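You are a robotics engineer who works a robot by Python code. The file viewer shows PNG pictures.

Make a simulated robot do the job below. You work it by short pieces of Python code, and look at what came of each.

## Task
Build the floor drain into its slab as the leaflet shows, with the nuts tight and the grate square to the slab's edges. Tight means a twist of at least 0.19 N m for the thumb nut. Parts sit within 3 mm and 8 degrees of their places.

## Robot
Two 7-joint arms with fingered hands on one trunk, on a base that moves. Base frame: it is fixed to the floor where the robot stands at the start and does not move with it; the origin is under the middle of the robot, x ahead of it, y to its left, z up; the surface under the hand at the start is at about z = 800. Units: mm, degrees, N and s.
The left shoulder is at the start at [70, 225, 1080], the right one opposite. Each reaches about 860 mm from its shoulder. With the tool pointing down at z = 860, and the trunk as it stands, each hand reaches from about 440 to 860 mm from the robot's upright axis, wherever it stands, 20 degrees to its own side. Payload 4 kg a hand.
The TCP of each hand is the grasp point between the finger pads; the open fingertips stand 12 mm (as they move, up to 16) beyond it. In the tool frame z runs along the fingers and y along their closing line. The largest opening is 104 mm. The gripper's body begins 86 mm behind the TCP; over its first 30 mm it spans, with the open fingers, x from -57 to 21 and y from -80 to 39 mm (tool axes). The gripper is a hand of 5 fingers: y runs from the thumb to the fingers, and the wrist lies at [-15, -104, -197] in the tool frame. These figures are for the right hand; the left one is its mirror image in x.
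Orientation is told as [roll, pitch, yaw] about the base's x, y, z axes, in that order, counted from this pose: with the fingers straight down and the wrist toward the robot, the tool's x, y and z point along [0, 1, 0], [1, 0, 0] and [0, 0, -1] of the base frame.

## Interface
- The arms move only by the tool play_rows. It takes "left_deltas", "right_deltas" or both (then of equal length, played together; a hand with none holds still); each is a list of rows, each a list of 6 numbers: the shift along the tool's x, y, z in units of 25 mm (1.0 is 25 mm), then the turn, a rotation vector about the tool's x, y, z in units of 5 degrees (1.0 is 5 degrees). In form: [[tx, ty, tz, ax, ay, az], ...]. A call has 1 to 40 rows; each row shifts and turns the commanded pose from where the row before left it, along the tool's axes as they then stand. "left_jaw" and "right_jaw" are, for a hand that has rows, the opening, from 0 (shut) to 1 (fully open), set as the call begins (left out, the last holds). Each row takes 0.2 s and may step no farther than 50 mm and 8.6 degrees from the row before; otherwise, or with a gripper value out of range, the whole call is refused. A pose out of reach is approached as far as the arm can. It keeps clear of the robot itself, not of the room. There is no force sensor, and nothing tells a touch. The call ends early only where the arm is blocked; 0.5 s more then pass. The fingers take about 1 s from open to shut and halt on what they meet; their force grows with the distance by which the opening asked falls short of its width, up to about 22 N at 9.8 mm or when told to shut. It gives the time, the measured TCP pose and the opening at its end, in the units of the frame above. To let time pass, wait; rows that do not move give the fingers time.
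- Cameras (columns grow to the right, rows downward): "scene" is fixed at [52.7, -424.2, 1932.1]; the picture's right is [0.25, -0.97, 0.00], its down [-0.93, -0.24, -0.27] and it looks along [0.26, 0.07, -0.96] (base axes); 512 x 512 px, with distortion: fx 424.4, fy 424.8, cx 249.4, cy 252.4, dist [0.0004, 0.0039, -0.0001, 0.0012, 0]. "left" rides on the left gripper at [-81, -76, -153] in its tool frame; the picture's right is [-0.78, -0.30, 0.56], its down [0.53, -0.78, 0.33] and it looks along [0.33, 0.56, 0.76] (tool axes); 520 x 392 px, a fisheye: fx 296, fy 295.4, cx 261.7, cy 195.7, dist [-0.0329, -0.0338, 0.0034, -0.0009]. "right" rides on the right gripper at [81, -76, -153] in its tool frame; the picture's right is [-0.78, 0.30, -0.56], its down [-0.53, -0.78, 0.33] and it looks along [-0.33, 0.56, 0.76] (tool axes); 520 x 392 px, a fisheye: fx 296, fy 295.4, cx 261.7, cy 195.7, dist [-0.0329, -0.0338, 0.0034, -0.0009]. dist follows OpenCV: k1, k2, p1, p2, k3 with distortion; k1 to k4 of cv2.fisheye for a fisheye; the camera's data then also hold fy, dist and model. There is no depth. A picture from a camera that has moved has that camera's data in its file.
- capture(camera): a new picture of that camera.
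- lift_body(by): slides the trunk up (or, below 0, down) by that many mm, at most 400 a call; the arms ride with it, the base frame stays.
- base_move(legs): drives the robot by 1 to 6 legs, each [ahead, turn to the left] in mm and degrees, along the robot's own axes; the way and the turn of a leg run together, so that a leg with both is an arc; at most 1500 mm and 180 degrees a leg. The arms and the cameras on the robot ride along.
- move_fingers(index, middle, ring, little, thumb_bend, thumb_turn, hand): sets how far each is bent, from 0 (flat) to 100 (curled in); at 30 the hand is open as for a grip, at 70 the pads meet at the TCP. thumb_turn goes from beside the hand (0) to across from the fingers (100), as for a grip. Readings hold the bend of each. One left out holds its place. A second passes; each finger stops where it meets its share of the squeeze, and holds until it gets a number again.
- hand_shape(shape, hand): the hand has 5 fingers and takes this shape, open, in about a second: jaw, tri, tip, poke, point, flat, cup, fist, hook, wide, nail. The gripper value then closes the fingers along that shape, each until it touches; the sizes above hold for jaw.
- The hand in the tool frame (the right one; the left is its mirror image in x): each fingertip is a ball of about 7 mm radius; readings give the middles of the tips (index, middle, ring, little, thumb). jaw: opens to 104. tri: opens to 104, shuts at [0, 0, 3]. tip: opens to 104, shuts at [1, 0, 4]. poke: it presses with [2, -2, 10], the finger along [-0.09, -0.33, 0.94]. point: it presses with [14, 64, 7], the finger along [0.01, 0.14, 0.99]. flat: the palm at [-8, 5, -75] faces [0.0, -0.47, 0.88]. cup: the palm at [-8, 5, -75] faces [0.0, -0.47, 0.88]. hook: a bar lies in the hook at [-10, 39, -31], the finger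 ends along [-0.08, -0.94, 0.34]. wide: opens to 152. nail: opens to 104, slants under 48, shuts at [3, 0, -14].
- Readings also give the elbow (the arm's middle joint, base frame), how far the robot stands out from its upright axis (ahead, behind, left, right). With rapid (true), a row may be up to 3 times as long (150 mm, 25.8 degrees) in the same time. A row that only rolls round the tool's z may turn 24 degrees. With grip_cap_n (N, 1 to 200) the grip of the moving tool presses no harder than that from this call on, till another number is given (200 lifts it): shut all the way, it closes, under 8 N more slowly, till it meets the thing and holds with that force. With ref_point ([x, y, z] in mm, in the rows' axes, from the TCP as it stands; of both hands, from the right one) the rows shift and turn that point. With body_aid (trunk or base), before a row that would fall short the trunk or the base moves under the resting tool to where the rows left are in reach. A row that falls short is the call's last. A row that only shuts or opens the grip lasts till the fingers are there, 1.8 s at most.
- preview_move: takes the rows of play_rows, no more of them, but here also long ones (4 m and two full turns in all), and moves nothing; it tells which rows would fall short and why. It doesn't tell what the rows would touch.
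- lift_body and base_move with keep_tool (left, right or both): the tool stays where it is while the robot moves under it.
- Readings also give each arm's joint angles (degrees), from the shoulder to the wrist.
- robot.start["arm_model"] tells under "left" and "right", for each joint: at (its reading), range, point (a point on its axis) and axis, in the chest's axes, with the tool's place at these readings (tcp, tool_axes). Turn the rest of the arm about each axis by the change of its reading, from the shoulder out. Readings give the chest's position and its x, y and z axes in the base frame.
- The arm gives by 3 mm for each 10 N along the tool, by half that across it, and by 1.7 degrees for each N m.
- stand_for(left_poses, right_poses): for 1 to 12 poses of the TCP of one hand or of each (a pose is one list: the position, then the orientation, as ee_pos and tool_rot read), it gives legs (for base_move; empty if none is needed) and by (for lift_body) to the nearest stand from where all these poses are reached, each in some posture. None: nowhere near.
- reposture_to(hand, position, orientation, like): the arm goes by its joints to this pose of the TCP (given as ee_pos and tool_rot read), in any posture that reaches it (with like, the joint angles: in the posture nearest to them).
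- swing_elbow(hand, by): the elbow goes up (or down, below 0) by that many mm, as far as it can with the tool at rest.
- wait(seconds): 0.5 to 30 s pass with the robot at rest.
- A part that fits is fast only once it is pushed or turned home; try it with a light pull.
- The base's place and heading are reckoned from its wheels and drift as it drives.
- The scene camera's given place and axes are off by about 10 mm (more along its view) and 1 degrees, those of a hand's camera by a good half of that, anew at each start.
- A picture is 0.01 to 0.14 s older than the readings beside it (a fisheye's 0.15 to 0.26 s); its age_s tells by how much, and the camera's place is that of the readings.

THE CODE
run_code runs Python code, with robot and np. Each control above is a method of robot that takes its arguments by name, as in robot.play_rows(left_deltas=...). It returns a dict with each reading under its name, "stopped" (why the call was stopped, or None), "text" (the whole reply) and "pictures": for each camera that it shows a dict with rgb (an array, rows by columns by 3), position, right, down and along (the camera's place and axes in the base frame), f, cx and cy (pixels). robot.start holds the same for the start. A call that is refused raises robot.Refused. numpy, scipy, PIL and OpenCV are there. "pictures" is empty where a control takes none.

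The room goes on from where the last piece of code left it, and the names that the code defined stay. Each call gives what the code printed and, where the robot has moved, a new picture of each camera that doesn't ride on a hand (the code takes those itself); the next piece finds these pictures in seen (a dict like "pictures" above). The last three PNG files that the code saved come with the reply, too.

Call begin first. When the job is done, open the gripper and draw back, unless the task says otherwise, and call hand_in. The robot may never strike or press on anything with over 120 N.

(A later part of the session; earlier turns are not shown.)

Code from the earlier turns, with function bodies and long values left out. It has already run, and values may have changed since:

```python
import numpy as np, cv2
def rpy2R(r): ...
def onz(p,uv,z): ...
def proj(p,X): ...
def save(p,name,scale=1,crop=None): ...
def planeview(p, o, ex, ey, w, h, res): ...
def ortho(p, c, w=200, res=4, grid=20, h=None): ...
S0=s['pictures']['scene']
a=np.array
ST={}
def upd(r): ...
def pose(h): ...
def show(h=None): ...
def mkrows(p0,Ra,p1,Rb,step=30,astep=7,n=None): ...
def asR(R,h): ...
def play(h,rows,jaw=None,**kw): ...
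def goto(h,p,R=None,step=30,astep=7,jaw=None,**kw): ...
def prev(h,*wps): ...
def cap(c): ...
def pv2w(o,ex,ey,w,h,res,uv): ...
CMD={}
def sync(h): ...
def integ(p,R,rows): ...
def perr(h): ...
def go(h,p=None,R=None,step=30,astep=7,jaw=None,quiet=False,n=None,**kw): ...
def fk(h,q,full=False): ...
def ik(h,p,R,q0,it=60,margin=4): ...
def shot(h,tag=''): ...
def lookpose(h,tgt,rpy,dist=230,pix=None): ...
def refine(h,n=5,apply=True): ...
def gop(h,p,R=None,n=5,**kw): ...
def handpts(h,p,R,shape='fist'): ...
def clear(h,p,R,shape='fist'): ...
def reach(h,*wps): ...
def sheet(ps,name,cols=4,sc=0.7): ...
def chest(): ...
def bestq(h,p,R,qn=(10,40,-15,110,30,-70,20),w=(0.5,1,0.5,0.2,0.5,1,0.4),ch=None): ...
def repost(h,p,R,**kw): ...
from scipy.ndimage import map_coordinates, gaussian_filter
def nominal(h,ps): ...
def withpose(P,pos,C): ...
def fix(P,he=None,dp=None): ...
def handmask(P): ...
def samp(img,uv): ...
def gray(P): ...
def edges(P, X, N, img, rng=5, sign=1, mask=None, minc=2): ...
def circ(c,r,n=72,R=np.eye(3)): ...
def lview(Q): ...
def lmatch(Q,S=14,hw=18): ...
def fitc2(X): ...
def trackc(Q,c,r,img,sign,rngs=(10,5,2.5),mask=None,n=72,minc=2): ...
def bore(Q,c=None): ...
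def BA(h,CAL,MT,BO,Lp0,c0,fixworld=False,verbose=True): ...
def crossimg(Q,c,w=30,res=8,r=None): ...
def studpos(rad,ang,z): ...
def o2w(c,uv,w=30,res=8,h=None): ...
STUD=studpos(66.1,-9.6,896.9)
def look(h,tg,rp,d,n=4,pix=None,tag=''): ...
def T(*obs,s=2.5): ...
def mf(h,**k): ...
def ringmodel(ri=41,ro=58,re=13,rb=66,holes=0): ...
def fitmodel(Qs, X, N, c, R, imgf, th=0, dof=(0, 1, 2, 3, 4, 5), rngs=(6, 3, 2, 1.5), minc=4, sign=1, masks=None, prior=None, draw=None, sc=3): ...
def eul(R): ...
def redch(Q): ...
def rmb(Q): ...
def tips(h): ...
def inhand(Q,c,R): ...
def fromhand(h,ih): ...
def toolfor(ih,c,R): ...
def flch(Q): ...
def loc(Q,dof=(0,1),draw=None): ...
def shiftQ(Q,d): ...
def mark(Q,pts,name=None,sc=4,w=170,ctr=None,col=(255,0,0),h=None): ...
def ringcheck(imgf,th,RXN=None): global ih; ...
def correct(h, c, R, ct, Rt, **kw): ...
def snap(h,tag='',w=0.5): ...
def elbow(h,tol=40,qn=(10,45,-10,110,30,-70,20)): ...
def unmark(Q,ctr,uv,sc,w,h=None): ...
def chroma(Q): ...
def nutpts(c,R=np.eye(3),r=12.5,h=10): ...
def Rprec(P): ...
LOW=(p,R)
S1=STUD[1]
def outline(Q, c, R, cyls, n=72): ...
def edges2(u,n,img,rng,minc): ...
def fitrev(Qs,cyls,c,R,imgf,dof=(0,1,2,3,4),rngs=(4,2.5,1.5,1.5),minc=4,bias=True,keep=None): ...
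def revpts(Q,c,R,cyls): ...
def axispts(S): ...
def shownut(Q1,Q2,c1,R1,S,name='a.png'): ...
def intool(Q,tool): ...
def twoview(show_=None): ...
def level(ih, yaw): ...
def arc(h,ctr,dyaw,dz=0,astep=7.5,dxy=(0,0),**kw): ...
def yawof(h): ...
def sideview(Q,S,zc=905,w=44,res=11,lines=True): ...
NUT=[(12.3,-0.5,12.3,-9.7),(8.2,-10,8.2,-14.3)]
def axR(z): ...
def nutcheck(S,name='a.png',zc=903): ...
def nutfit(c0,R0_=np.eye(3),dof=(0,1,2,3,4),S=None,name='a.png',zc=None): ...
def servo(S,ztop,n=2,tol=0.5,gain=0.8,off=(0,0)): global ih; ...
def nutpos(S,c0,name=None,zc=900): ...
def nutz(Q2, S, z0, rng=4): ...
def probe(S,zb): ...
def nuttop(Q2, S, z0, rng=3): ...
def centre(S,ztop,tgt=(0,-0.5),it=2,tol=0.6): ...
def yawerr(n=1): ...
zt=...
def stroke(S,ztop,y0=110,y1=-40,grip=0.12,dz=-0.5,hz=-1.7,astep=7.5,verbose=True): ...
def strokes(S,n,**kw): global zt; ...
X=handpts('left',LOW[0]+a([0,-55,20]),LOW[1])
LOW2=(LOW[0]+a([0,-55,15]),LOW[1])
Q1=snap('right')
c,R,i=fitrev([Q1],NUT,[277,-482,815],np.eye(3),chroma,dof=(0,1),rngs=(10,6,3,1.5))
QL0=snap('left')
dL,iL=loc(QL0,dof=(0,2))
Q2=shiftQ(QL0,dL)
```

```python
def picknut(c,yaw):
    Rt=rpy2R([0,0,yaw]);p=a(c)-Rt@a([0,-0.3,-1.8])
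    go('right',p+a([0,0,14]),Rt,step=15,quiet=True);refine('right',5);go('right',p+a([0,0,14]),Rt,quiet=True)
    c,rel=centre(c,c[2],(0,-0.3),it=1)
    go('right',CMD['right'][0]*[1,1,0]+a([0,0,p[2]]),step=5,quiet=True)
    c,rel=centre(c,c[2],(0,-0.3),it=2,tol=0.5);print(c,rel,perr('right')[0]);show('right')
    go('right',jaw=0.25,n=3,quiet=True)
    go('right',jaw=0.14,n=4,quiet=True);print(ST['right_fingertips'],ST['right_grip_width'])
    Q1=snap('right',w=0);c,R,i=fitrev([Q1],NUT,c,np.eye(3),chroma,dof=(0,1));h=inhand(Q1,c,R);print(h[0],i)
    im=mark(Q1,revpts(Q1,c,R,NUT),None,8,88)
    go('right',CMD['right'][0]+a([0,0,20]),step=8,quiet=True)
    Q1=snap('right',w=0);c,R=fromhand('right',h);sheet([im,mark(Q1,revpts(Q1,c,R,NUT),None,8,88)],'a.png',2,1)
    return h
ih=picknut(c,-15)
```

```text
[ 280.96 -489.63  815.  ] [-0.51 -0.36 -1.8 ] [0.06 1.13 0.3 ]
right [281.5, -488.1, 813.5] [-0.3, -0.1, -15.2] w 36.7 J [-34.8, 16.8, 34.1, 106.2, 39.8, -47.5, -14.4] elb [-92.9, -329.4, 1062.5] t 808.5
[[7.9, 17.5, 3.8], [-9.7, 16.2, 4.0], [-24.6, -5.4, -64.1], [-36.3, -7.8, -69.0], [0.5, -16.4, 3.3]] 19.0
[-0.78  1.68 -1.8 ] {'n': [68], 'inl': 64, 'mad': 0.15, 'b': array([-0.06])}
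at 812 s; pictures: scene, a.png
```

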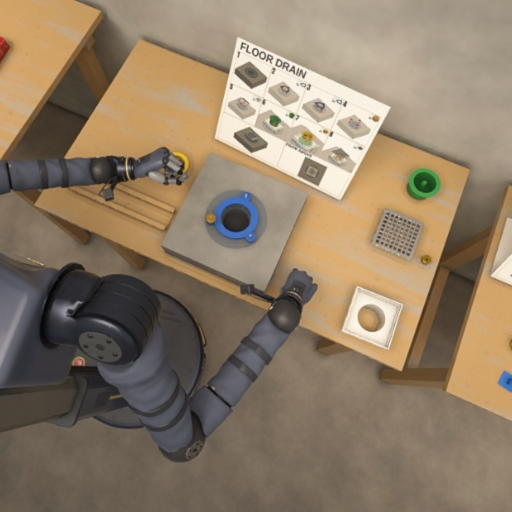

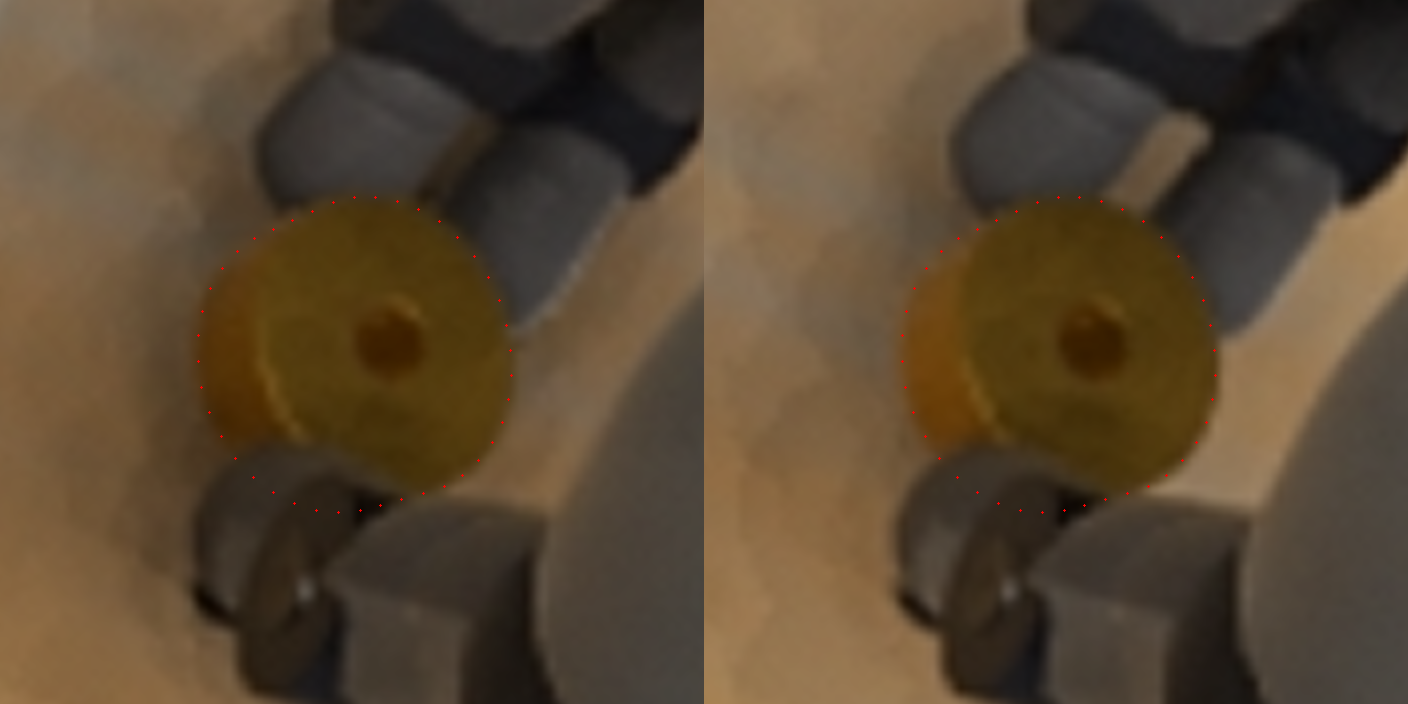

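```python
S2=STUD[2]
def overstud(S,yaw):
    Rt=rpy2R([0,0,yaw]);p=a([S[0],S[1],918.5])-Rt@ih[0]
    go('right',CMD['right'][0]*[1,1,0]+a([0,0,935]),step=20,quiet=True)
    go('right',p+a([0,0,15]),Rt,step=20,quiet=True);refine('right',3);go('right',p,Rt,step=8,quiet=True);show('right')
def probe2(S,zb,rng=3):
    Q1,Q2,d1,i1=twoview();zb=nutz(Q2,S,zb,rng)
    c,R,i=fitrev([Q1],NUT,[S[0],S[1],zb+14.5],np.eye(3),chroma,dof=(0,1),rngs=(5,2.5,1.5))
    c2,R2,i2=fitrev([Q2],NUT,c,np.eye(3),chroma,dof=(0,2),rngs=(3,1.5))
    print('cmdz',CMD['right'][0][2].round(1),'bottom',zb,'R',(c-S)[:2],'L',(c2-S)[0].round(2),c2[2].round(1),'ih',inhand(Q1,c,R)[0],'d1',d1[:2],i1['inl'],'perr',perr('right')[0])
    return zb,c,[mark(Q1,revpts(Q1,c,R,NUT),None,6,80),sideview(Q2,S,zb+2,40,12)]
overstud(S2,0)
zb,c,im=probe2(S2,904,4);sheet(im,'a.png',2,1.4)
```

```text
right [382.4, -352.4, 915.7] [0.2, 0.1, 0.2] w 18.6 J [-21.9, 23.6, 16.9, 125.2, 28.8, -69.7, 0.7] elb [-25.8, -365.8, 1041.3] t 819.3
cmdz 916.7 bottom 900.9 R [ 2.32 -0.71] L 0.8 914.4 ih [-1.86  2.83  1.3 ] d1 [-1.17 -0.36] 60 perr [ 1.82  0.05 -0.9 ]
at 820 s; pictures: scene, a.png
```

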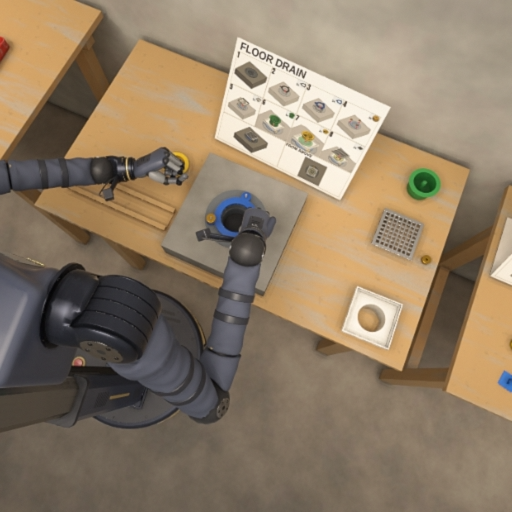

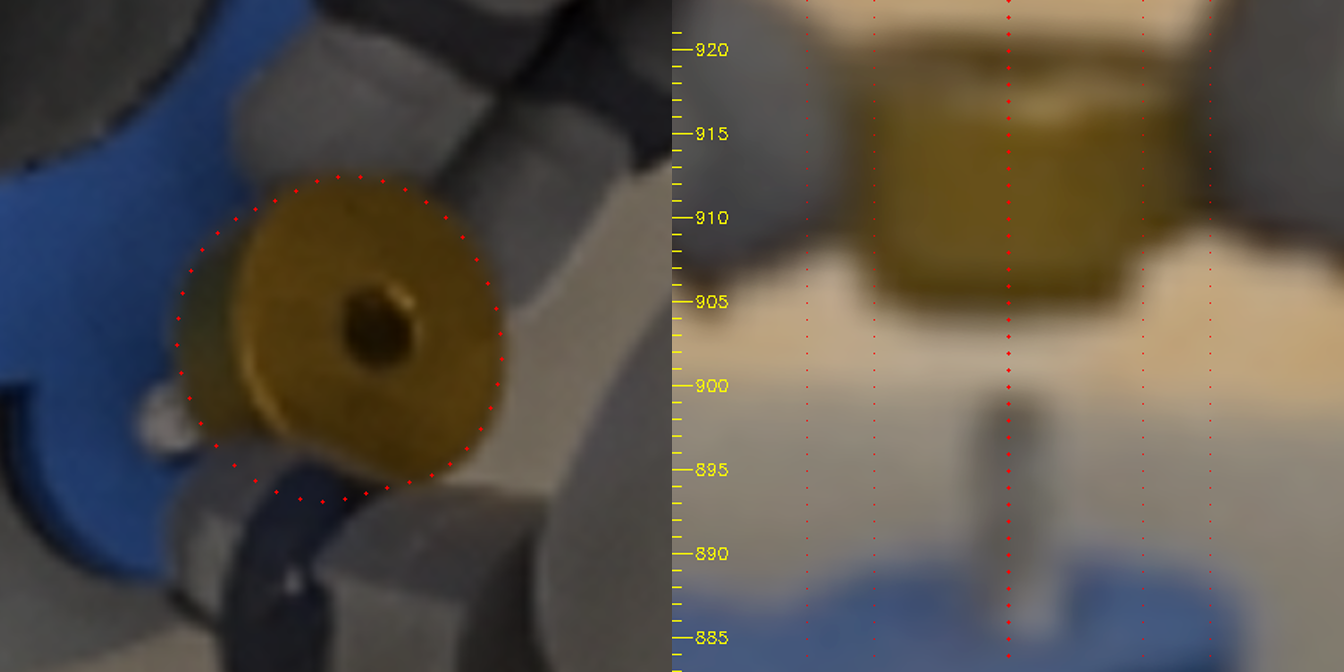

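```python
def nutz(Q2,S,z0,rng=4):
    d=a([S[0],S[1],0])-Q2['position']*[1,1,0];d/=np.linalg.norm(d);ex=np.cross(d,[0,0,1])
    zs=np.arange(z0-rng,z0+rng,0.1);xs=np.arange(3.3,5.4,.5);xs=np.r_[-xs,xs]
    X=a([S[0],S[1],0])+xs[None,:,None]*ex-np.sqrt(8.2**2-xs**2)[None,:,None]*d+zs[:,None,None]*a([0,0,1.])
    v=samp(-Q2['rgb'][...,2].astype(float),proj(Q2,X.reshape(-1,3))).reshape(len(zs),-1).mean(1);g=np.gradient(gaussian_filter(v,4))
    return round(float(zs[g.argmax()]),1)
go('right',CMD['right'][0]+a([-0.3,-1.3,-3]),step=2,quiet=True)
zb,c,im=probe2(S2,902.4);sheet(im,'a.png',2,1.4)
```

```text
cmdz 913.7 bottom 903.1 R [-1.06  0.31] L -0.38 917.7 ih [ 0.7  -0.04 -3.9 ] d1 [-0.96 -0.13] 58 perr [ 1.82  0.25 -0.4 ]
at 821 s; pictures: scene, a.png
```

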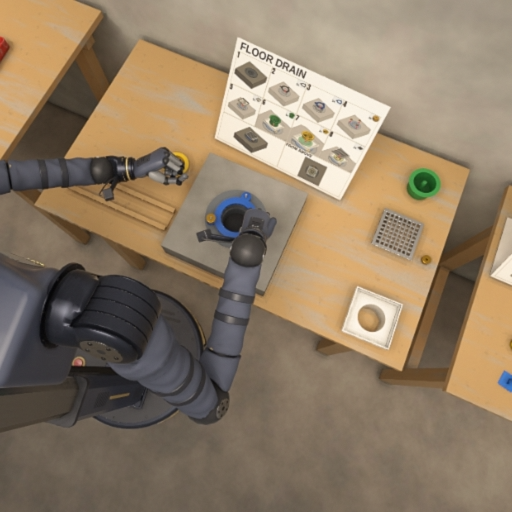

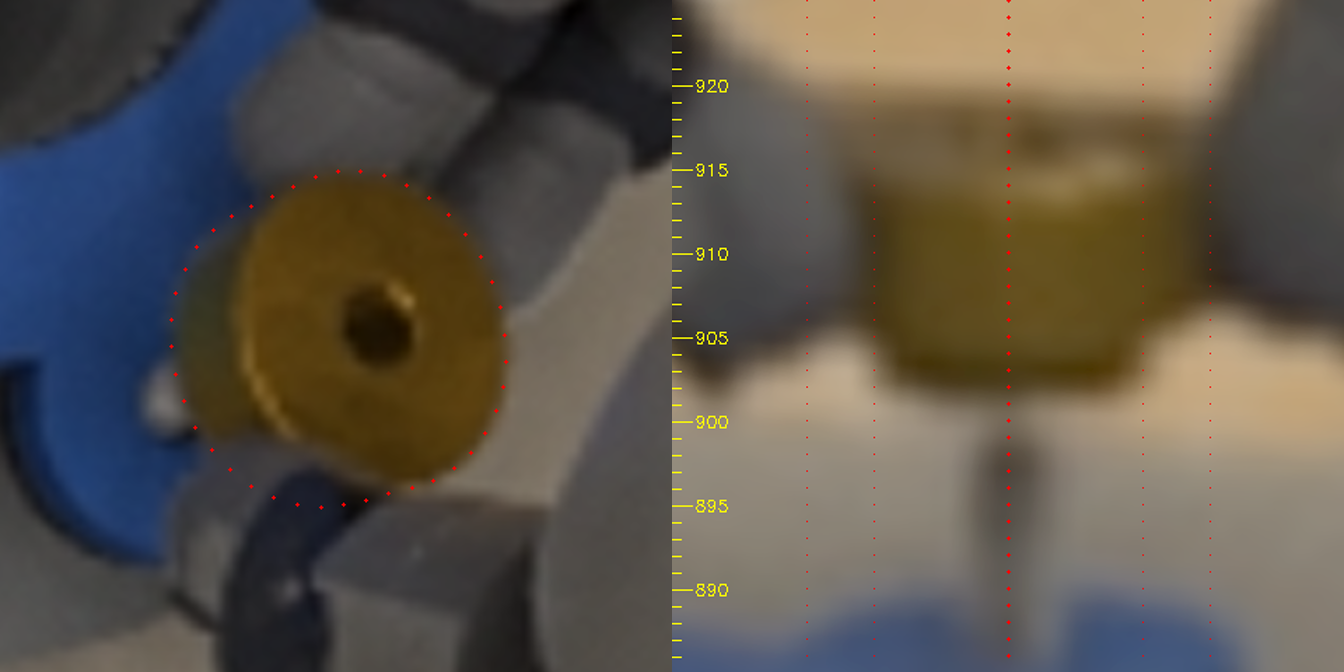

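```python
def sink(S,zb,steps):
    ims=[]
    for dz in steps:
        go('right',CMD['right'][0]+a([0,0,dz]),step=1,quiet=True)
        z0=zb;zb,c,im=probe2(S,zb+dz*0.6,2.5);ims.append(im)
        if z0-zb<0.3*abs(dz): break
    ims=ims[-3:];sheet([i[0] for i in ims]+[i[1] for i in ims],'a.png',len(ims),1)
    return zb
zb=sink(S2,zb,[-3,-1.5,-1.5,-1.5,-1.5])
```

```text
cmdz 910.7 bottom 900.5 R [-1.95  0.5 ] L -1.22 914.5 ih [ 0.94 -0.29 -4.3 ] d1 [-0.32 -0.08] 57 perr [ 0.62  0.25 -1.3 ]
cmdz 909.2 bottom 898.0 R [-1.27 -0.11] L -0.99 912.1 ih [ 0.54  0.12 -3.3 ] d1 [-0.59  0.14] 48 perr [ 0.62  1.35 -1.7 ]
cmdz 907.7 bottom 896.5 R [-1.1   0.14] L -0.86 910.9 ih [ 0.47  0.2  -3.3 ] d1 [-0.68 -0.18] 52 perr [ 1.52  0.55 -1.1 ]
cmdz 906.2 bottom 895.0 R [-1.3   0.94] L -1.0 909.2 ih [ 0.46  0.16 -3.3 ] d1 [-0.53 -1.  ] 57 perr [ 0.92  1.55 -1.1 ]
cmdz 904.7 bottom 895.0 R [-1.89  1.16] L -0.87 909.0 ih [ 1.29 -0.7  -4.8 ] d1 [-0.79 -0.39] 78 perr [ 0.82 -0.35  1.5 ]
at 827 s; pictures: scene, a.png
```

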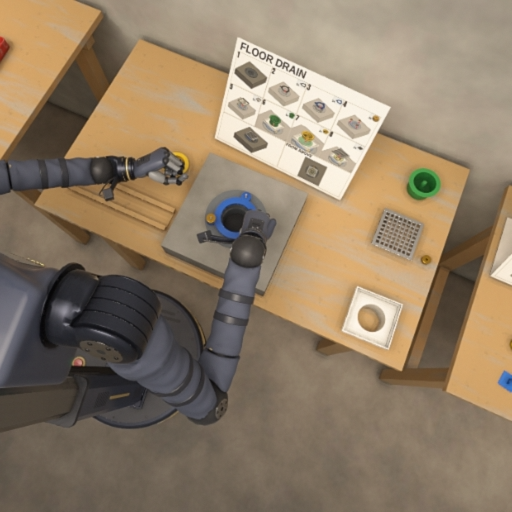

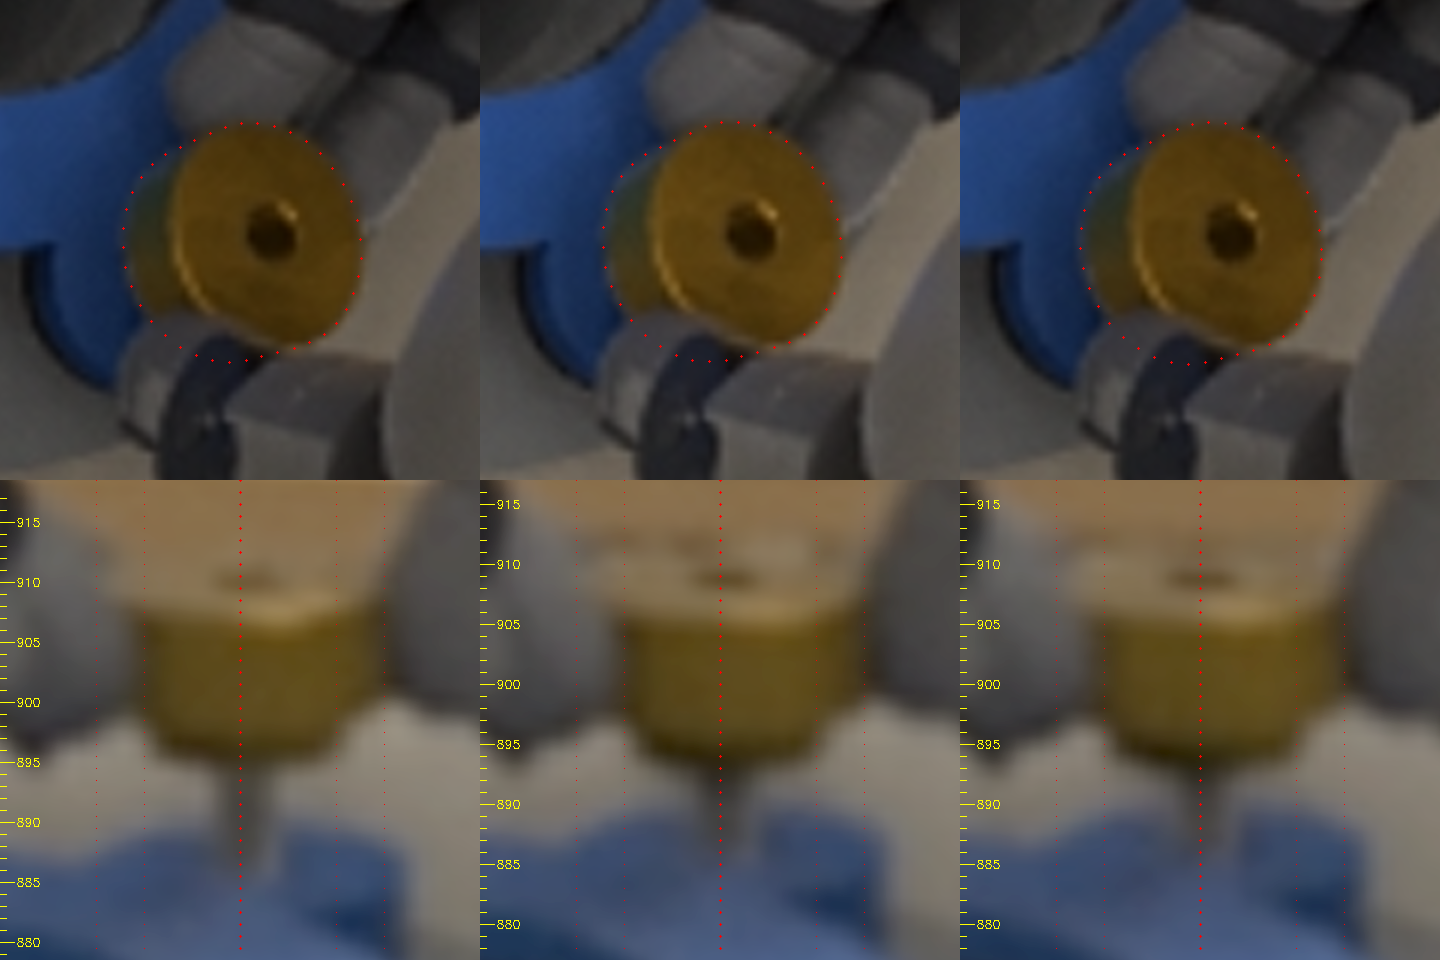

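```python
def letgo(S):
    go('right',CMD['right'][0]+a([0.4,-0.3,0.8]),quiet=True)
    go('right',jaw=0.36,n=4,quiet=True)
    upd(robot.wait(seconds=1));Q1,Q2,d1,i1=twoview();zb=nutz(Q2,S,892.5,4);print(zb)
    c3,R3,i3=fitrev([Q1,Q2],NUT,[S[0],S[1],zb+14.5],np.eye(3),chroma);print(c3-S*[1,1,0],np.degrees(R3[:2,2]),i3)
    sheet([mark(Q1,revpts(Q1,c3,R3,NUT),None,8,88),sideview(Q2,S,895,44,16)],'a.png',2,1);return Q2
Q2=letgo(S2)
```

```text
889.8
[ -0.88   1.18 904.34] [-0.5   1.25] {'n': [77, 96], 'inl': 156, 'mad': 0.17, 'b': array([-0.05, -0.79])}
at 831 s; pictures: scene, a.png
```

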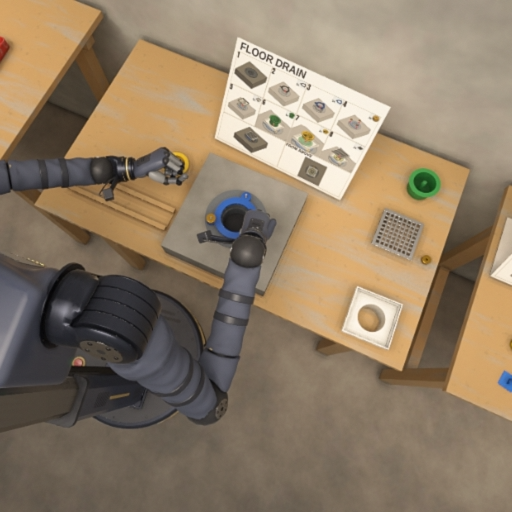

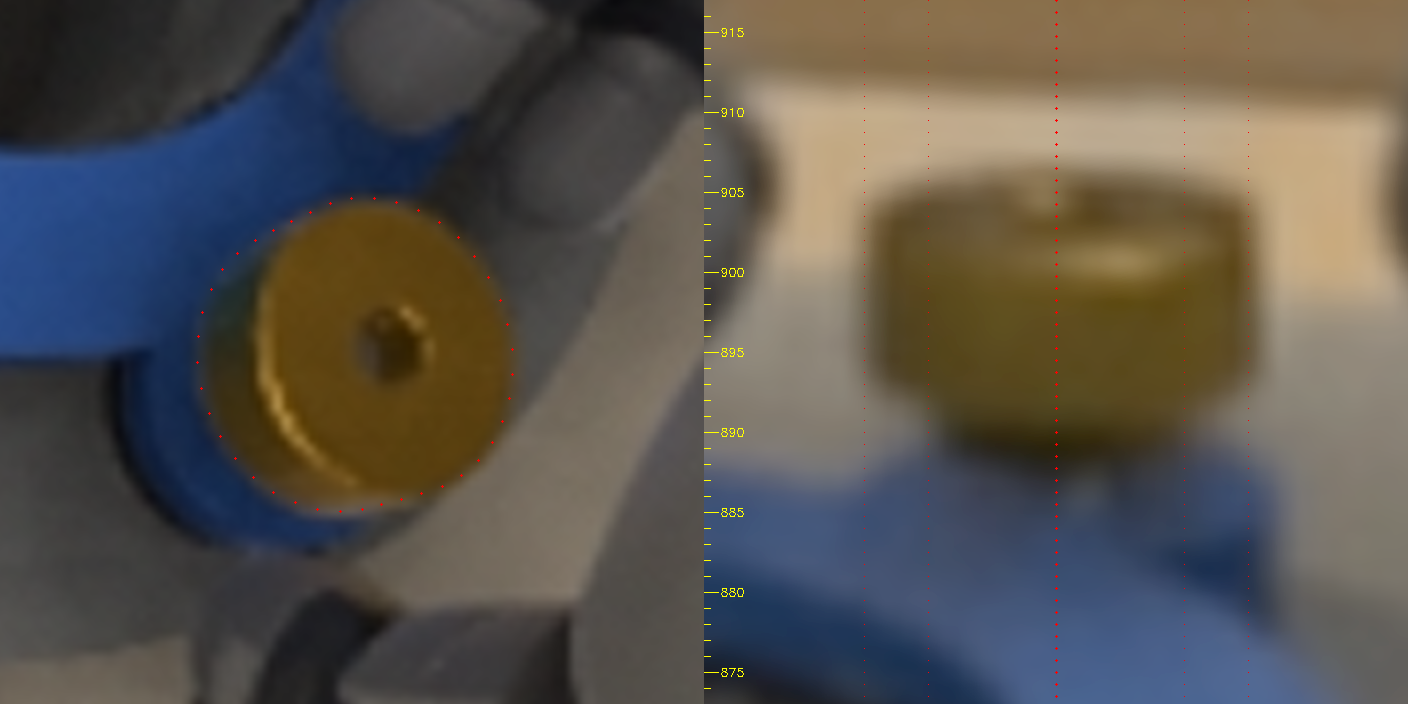

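```python
def stroke(S,ztop,y0=110,y1=-40,grip=0.12,dz=-0.6,hz=-1.7,astep=7.5):
    arc('right',S,y0-yawof('right'))
    Rt=rpy2R([0,0,y0]);p=a([S[0],S[1],ztop])-Rt@a([0,0.8,hz])
    e0=refine('right',4)[0];go('right',p,Rt,quiet=True);c,rel=centre(S,ztop,(0,0.8))
    go('right',jaw=grip,n=4,quiet=True);w=ST['right_grip_width'];pe0=perr('right')[0]
    arc('right',c,y1-y0,dz,astep);upd(robot.wait(seconds=0.5));e1=yawerr();pe=perr('right')[0]
    Q1=snap('right',w=0);Q2=shiftQ(snap('left',w=0),dL);ims=[mark(Q1,[c],None,4,90),sideview(Q2,S,895,45,8)]
    go('right',jaw=0.36,n=3,quiet=True);upd(robot.wait(seconds=0.5));e2=yawerr()
    Q2=shiftQ(snap('left',w=0),dL);z,i=nuttop(Q2,S,ztop-0.3);ims.append(sideview(Q2,S,895,45,8))
    print('drift',e0,'c',(c-S)[:2],'w',w,'twist',(e1-e2).round(2),'perr',pe0,pe,'top %.2f'%z,i['inl'],'q',ST['right_joint angles'])
    global RIDE; RIDE=pe[2]
    return z,ims
def strokes(S,n,**kw):
    global zt
    allims=[]
    for k in range(n):
        zt,ims=stroke(S,zt,hz=-1.7 if zt>902 else -1.2,**kw);allims.append(ims)
        if RIDE>3.5: break
    allims=allims[-4:];sheet([im[j] for j in range(3) for im in allims],'a.png',len(allims),1)
zt,i=nuttop(Q2,S2,904.3);print(zt,i)
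print(reach('right',(CMD['right'][0],[0,0,110]),(CMD['right'][0],[0,0,30]),(CMD['right'][0],[0,0,-40])))
strokes(S2,5)
```

```text
904.1503223460747 {'n': [99], 'inl': 96, 'mad': 0.1, 'b': array([-0.65])}
True
drift [0.33 0.79 0.2 ] c [-0.44  0.64] w 21.3 twist [ 0.   -0.28 -0.19] perr [ 0.39 -0.46 -1.35] [-0.38  1.21  1.35] top 903.75 80 q [-17.4, 12.0, 7.8, 126.4, -9.0, -80.9, 38.6]
drift [ 1.54 -1.37 -0.1 ] c [ 1.08 -1.4 ] w 17.5 twist [ 0.09 -0.07 -0.42] perr [-1.53  2.39 -1.05] [-1.34  1.12  1.05] top 903.42 79 q [-17.4, 16.0, 5.6, 126.1, -8.1, -81.7, 42.8]
drift [-1.2   1.74  0.97] c [-0.26  0.27] w 19.2 twist [ 0.13 -0.16 -0.4 ] perr [0.13 0.48 0.18] [0.73 0.05 0.08] top 903.18 84 q [-17.8, 19.2, 3.7, 126.0, -7.0, -82.0, 46.4]
drift [ 1.77 -1.01  0.88] c [-1.    0.26] w 18.4 twist [ 0.03 -0.04 -0.19] perr [1.52 0.68 0.02] [-1.75 -0.13  0.62] top 902.75 74 q [-18.7, 22.1, 2.3, 126.2, -6.3, -81.8, 49.5]
drift [-0.48 -0.03  0.22] c [-0.32  0.17] w 19.7 twist [-0.11 -0.11 -0.3 ] perr [0.06 0.13 0.15] [-0.37  0.78  0.75] top 902.26 82 q [-18.4, 25.0, -0.1, 126.5, -5.6, -82.5, 53.3]
at 924 s; pictures: scene, a.png
```

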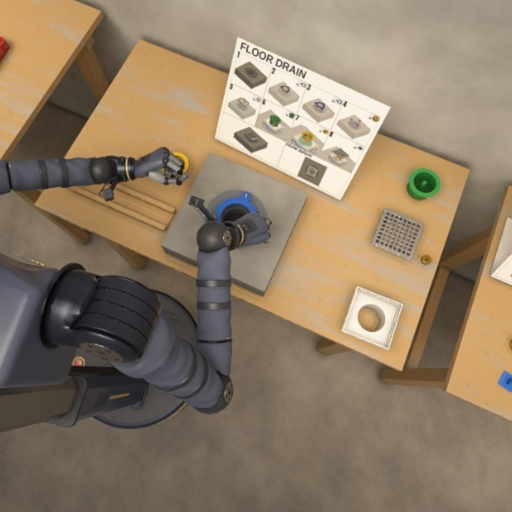

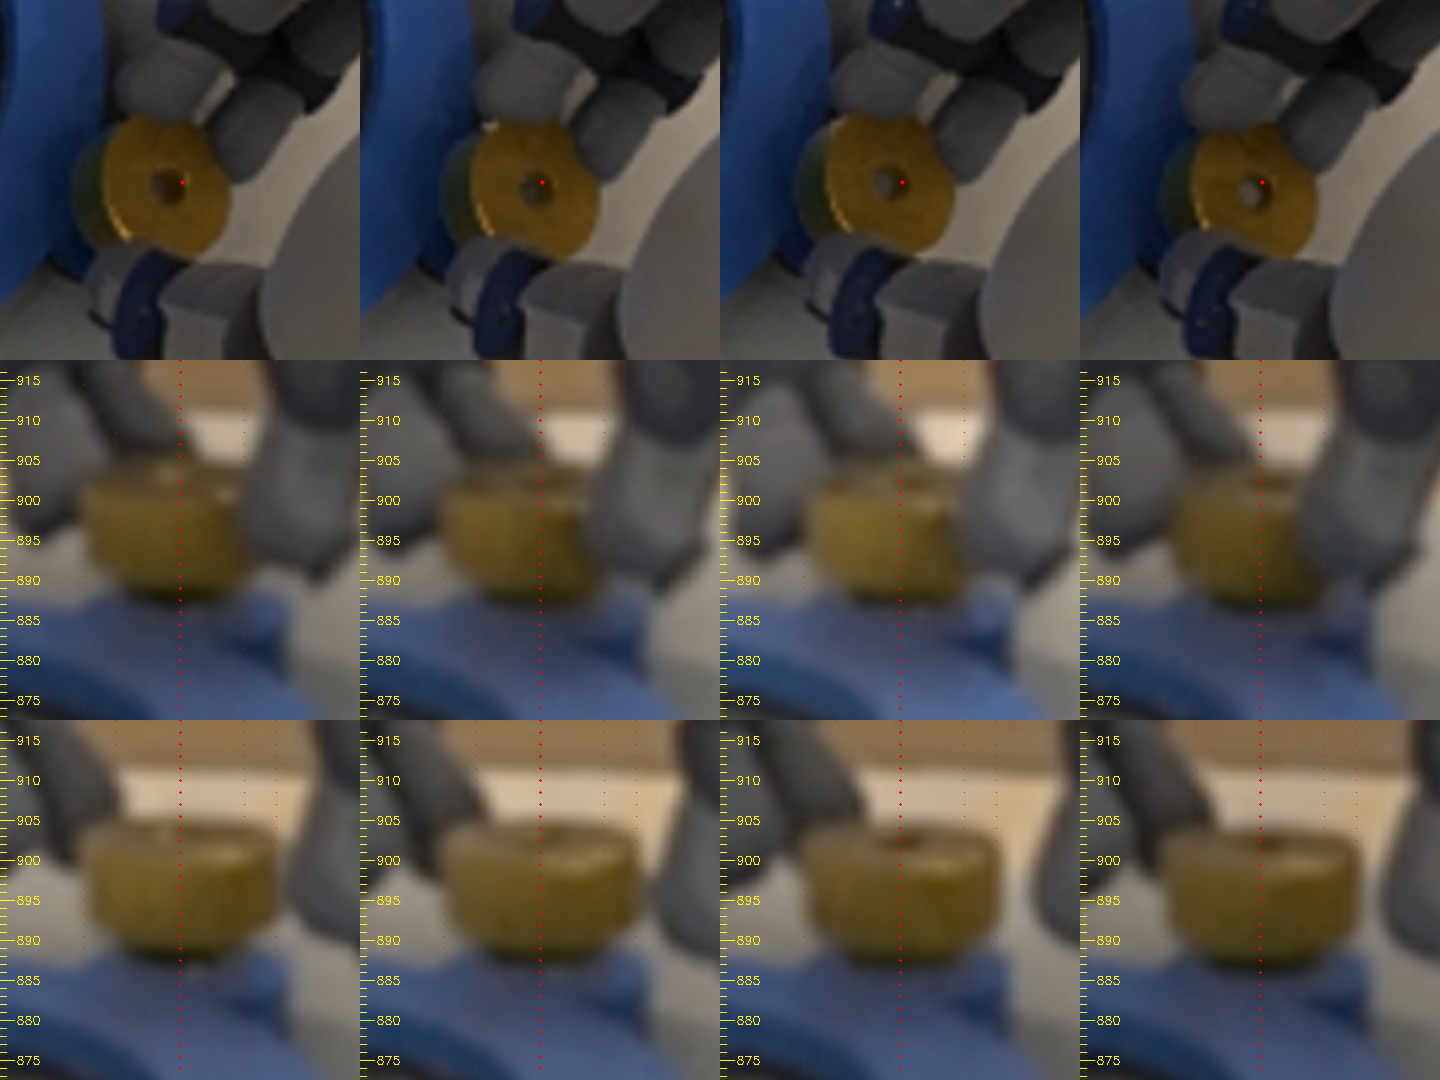

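```python
strokes(S2,6)
```

```text
drift [ 0.23 -0.36 -0.08] c [-0.09 -0.49] w 18.9 twist [-0.1   0.02  0.14] perr [-0.84 -0.42  1.34] [-1.54  0.97  1.44] top 902.10 82 q [-18.2, 29.5, -2.4, 126.3, -3.8, -83.2, 57.6]
drift [-0.42  2.44  2.09] c [-0.32 -0.47] w 17.9 twist [-0.02 -0.35 -0.38] perr [-1.21 -0.02 -0.1 ] [0.26 1.21 1.3 ] top 901.70 78 q [-18.4, 35.2, -5.1, 126.0, -1.4, -82.1, 63.2]
drift [0.13 1.05 0.5 ] c [-0.43 -0.12] w 20.4 twist [ 0.03 -0.17 -0.4 ] perr [-1.64 -0.02 -0.3 ] [-0.31  2.26  1.6 ] top 901.19 76 q [-17.4, 41.4, -9.6, 126.2, 0.3, -82.5, 69.9]
drift [-1.61 -1.68 -0.52] c [-1.31 -2.2 ] w 19.2 twist [-0.01  0.    0.02] perr [0.82 2.47 1.11] [0.21 2.86 2.11] top 900.82 81 q [-14.8, 48.9, -15.7, 126.1, 3.2, -82.3, 77.9]
drift [-0.28  0.79  0.61] c [-0.19 -2.03] w 17.9 twist [-0.03  0.22 -0.37] perr [ 0.82  1.55 -0.92] [-2.07 -1.83  0.68] top 900.68 85 q [-12.4, 53.8, -20.1, 125.7, 4.9, -81.4, 83.2]
drift [0.9  0.62 1.13] c [0.02 0.53] w 18.6 twist [-0.13 -0.01 -0.28] perr [-0.34 -0.62  0.02] [-4.13 -3.68 -0.18] top 900.52 82 q [-9.2, 57.7, -25.9, 126.3, 5.8, -81.9, 88.5]
at 1035 s; pictures: scene, a.png
```

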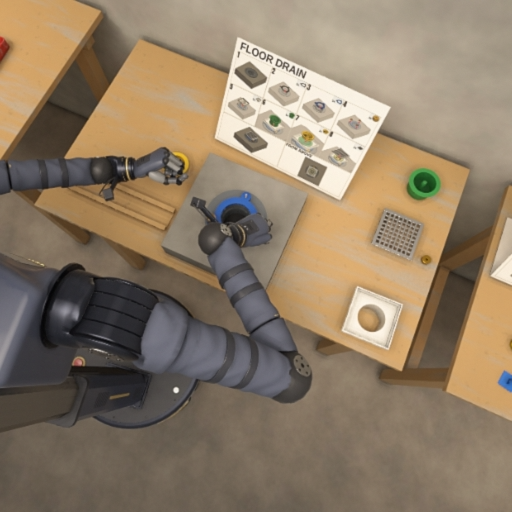

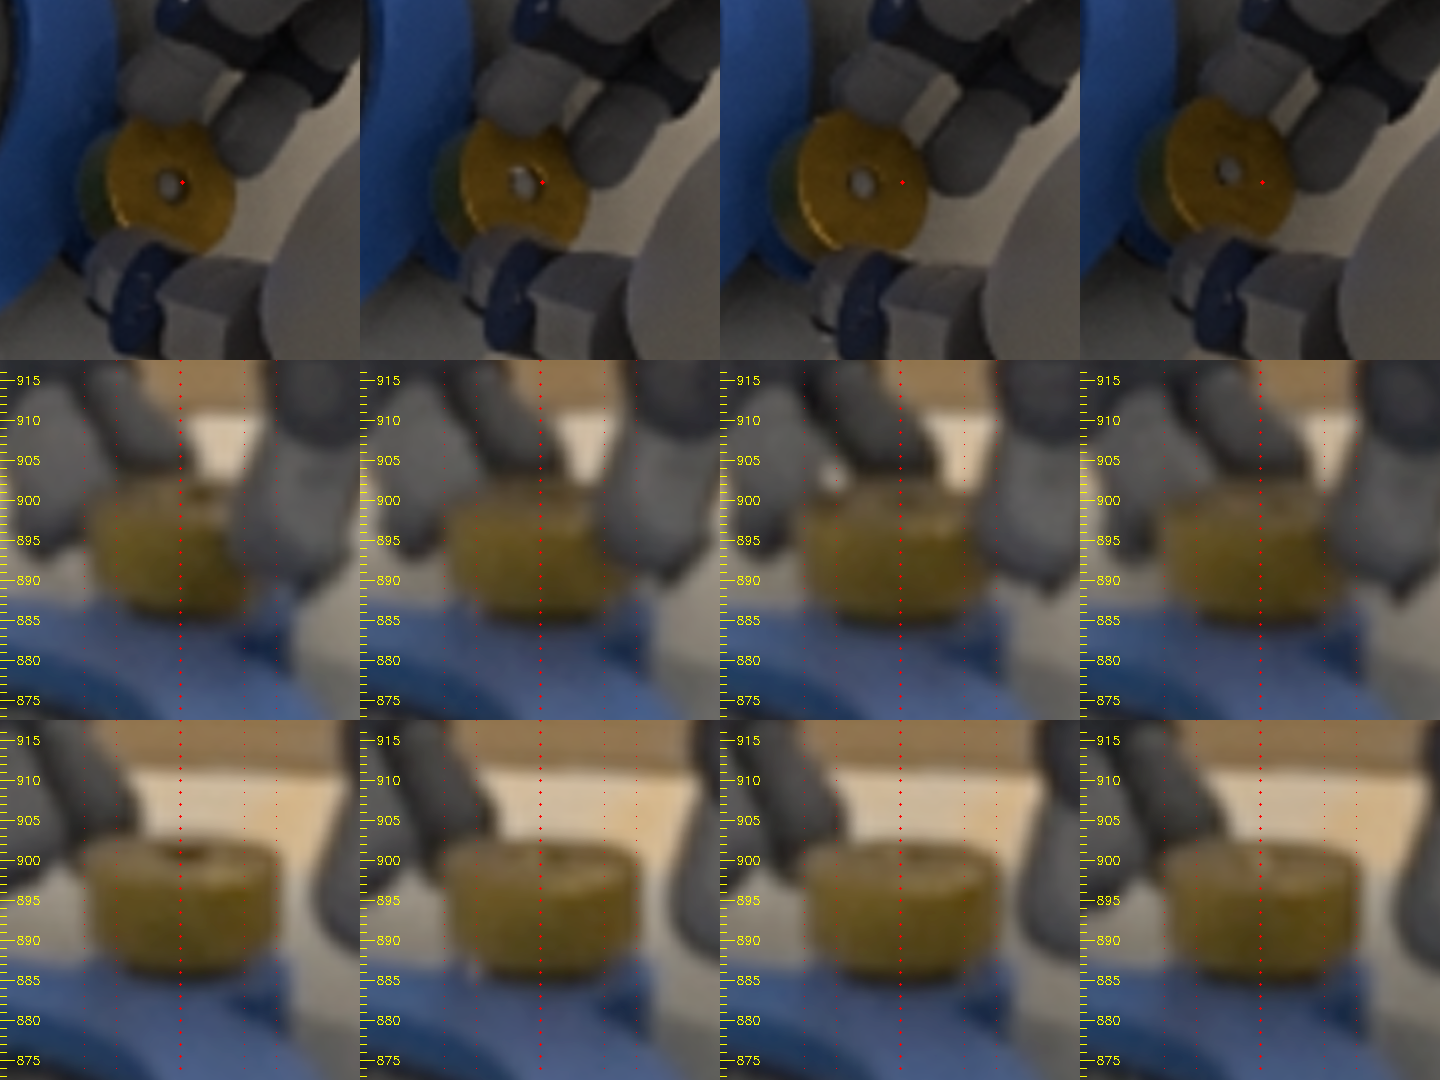

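```python
go('right',CMD['right'][0]+a([0,0,60]),quiet=True)
go('right',[380,-400,1000],[0,0,0],quiet=True)
print(repost('right',[380,-560,1020],[0,0,-10]));show('right')
for k,v in {'legL':(355,660),'legL2':(215,600),'legR':(825,880),'legN':(960,940)}.items(): print(k,onz(S0,a(v)/2.5,0),onz(S0,a(v)/2.5,50))
for v in [(340,720),(500,890),(330,1070)]: print('disc',onz(S0,a(v)/2.5,150),onz(S0,a(v)/2.5,250))
print(robot.stand_for(right_poses=[[665,-772,850,0,0,-30],[452,-818,813,0,0,-40],[424,-302,930,0,0,-10],[255,-697,850,0,0,-10],[505,-735,815,0,0,-10]])['text'])
save(seen['scene'],'a.png',2.5)
```

```text
(array([-20.3 ,  42.55,  43.74, 108.78,  53.81, -76.83,  -6.36]), np.float64(0.0021259305478258834))
right [379.5, -559.3, 1020.0] [-0.2, 0.0, -9.9] w 37.9 J [-20.5, 42.7, 44.2, 109.1, 54.0, -77.2, -6.3] elb [0.1, -459.7, 1100.4] t 1040.2
legL [397.66 185.68   0.  ] [388.73 169.9   50.  ]
legL2 [443.05 482.    -0.  ] [432.95 458.55  50.  ]
legR [ 223.6  -749.09    0.  ] [ 219.18 -740.68   50.  ]
legN [ 182.4  -997.53    0.  ] [ 179.04 -982.69   50.  ]
disc [264.22 129.85 150.  ] [252.35  98.76 250.  ]
disc [  62.02 -213.34  150.  ] [  61.49 -225.17  250.  ]
disc [-267.08  -32.13  150.  ] [-249.14  -54.13  250.  ]
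legs: [[0.0, -76.0], [309.2, 0.0], [0.0, 76.0]]
by: -100.0
at 1040 s; pictures: scene, a.png
```

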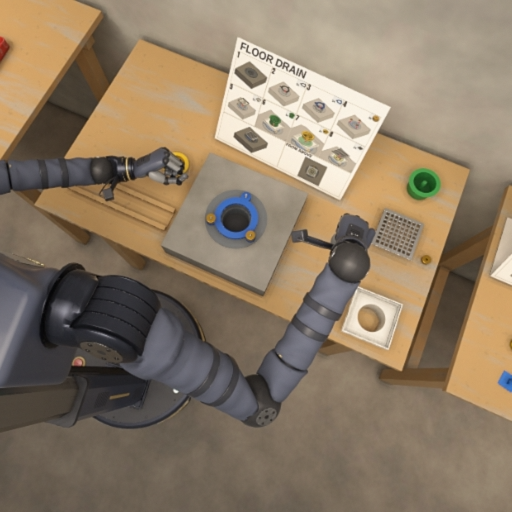

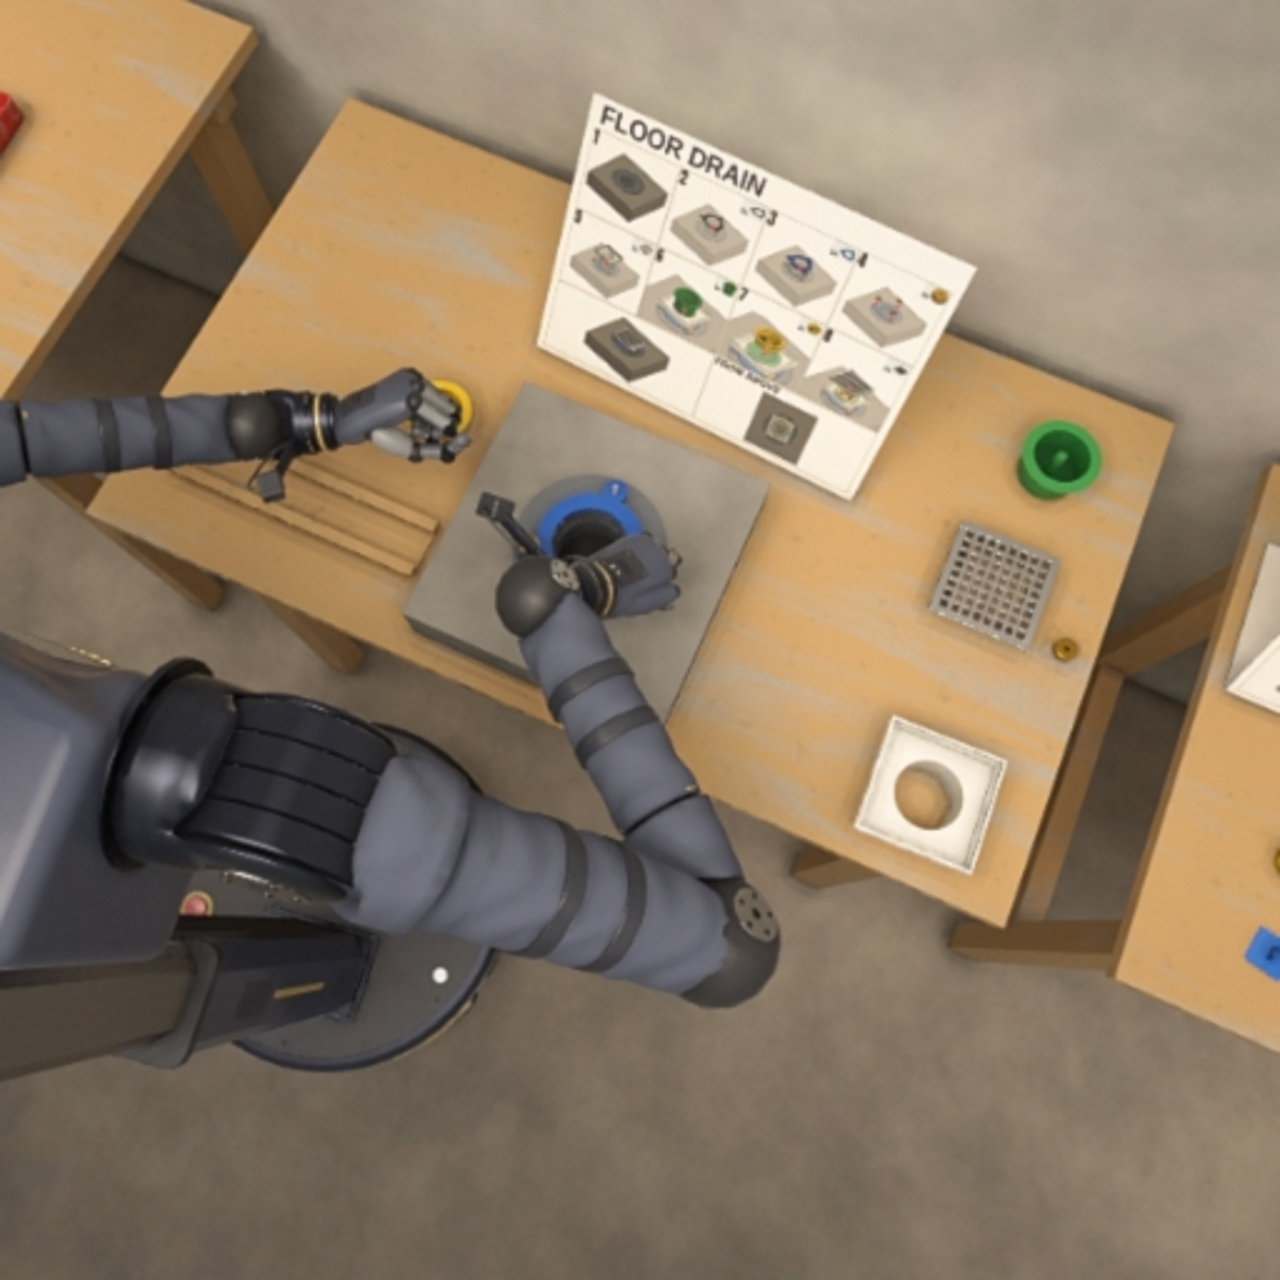

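```python
def lift(by):
    z0=ST['chest position'][2];upd(robot.lift_body(by=by))
    for h in CMD: CMD[h]=(CMD[h][0]+a([0,0,by]),CMD[h][1])
    print(ST['chest position'],perr('left')[0],perr('right')[0])
go('left',CMD['left'][0]+a([0,60,280]),quiet=True);go('right',[400,-600,1200],quiet=True);show()
lift(-230);show()
for yw in (-20,-40,-55): print(yw,bestq('right',[455,-820,813],rpy2R([0,0,yw])))
print(reach('right',([440,-800,900],[0,0,-50]),([455,-820,813],None)))
```

```text
left [482.5, -93.7, 1196.4] [-39.9, -45.1, -39.9] w 96.1 J [67.7, 37.7, -81.9, 110.9, 28.9, -1.5, 69.6] elb [324.4, 411.1, 1225.1] t 1044.5
right [401.3, -600.0, 1200.1] [-0.2, 0.1, -9.9] w 37.9 J [-9.5, 65.4, 50.2, 100.5, 67.7, -93.5, -0.9] elb [62.5, -530.0, 1206.3] t 1044.5
[-0.7, -0.3, 1096.5] [-1.48 -1.44  3.04] [0.9 0.4 1.4]
left [483.3, -95.2, 968.7] [-39.9, -45.1, -39.9] w 96.1 J [67.8, 37.7, -82.0, 110.8, 27.9, -1.5, 70.7] elb [324.1, 409.1, 994.0] t 1048.0
right [400.9, -599.6, 971.4] [-0.2, 0.0, -9.9] w 37.9 J [-10.1, 65.7, 50.5, 100.6, 68.0, -93.2, -0.7] elb [61.4, -530.9, 974.6] t 1048.0
-20 (array([ 62.3 ,  62.48,   6.8 ,  10.  ,  45.23, -60.37, -50.07]), np.float64(2.82872831753322))
-40 (array([ 38.51,  60.08,  15.77,  35.75,  37.53, -62.02, -13.74]), np.float64(0.0046581407527371615))
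-55 (array([ 35.66,  58.05,  16.13,  42.05,  25.8 , -63.93,   7.85]), np.float64(0.002510339183662446))
True
at 1048 s; pictures: scene
```

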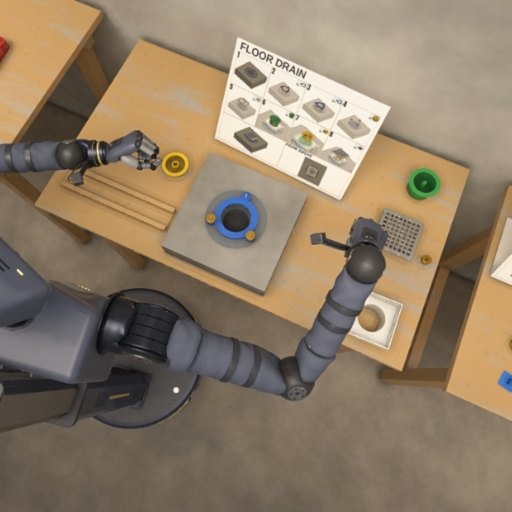

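```python
go('right',[450,-740,940],[0,0,-10],quiet=True);refine('right',5);V1=snap('right')
go('right',[440,-810,900],[0,0,-55],quiet=True);refine('right',5);V2=snap('right');show('right')
save(V1,'a.png',2.5);save(V2,'b.png',2.5)
```

```text
right [440.6, -809.5, 900.0] [0.1, 0.2, -55.2] w 37.9 J [-31.6, 102.5, 9.1, 53.5, 95.3, -44.8, 29.6] elb [125.1, -544.5, 1154.6] t 1061.0
at 1061 s; pictures: scene, a.png, b.png
```

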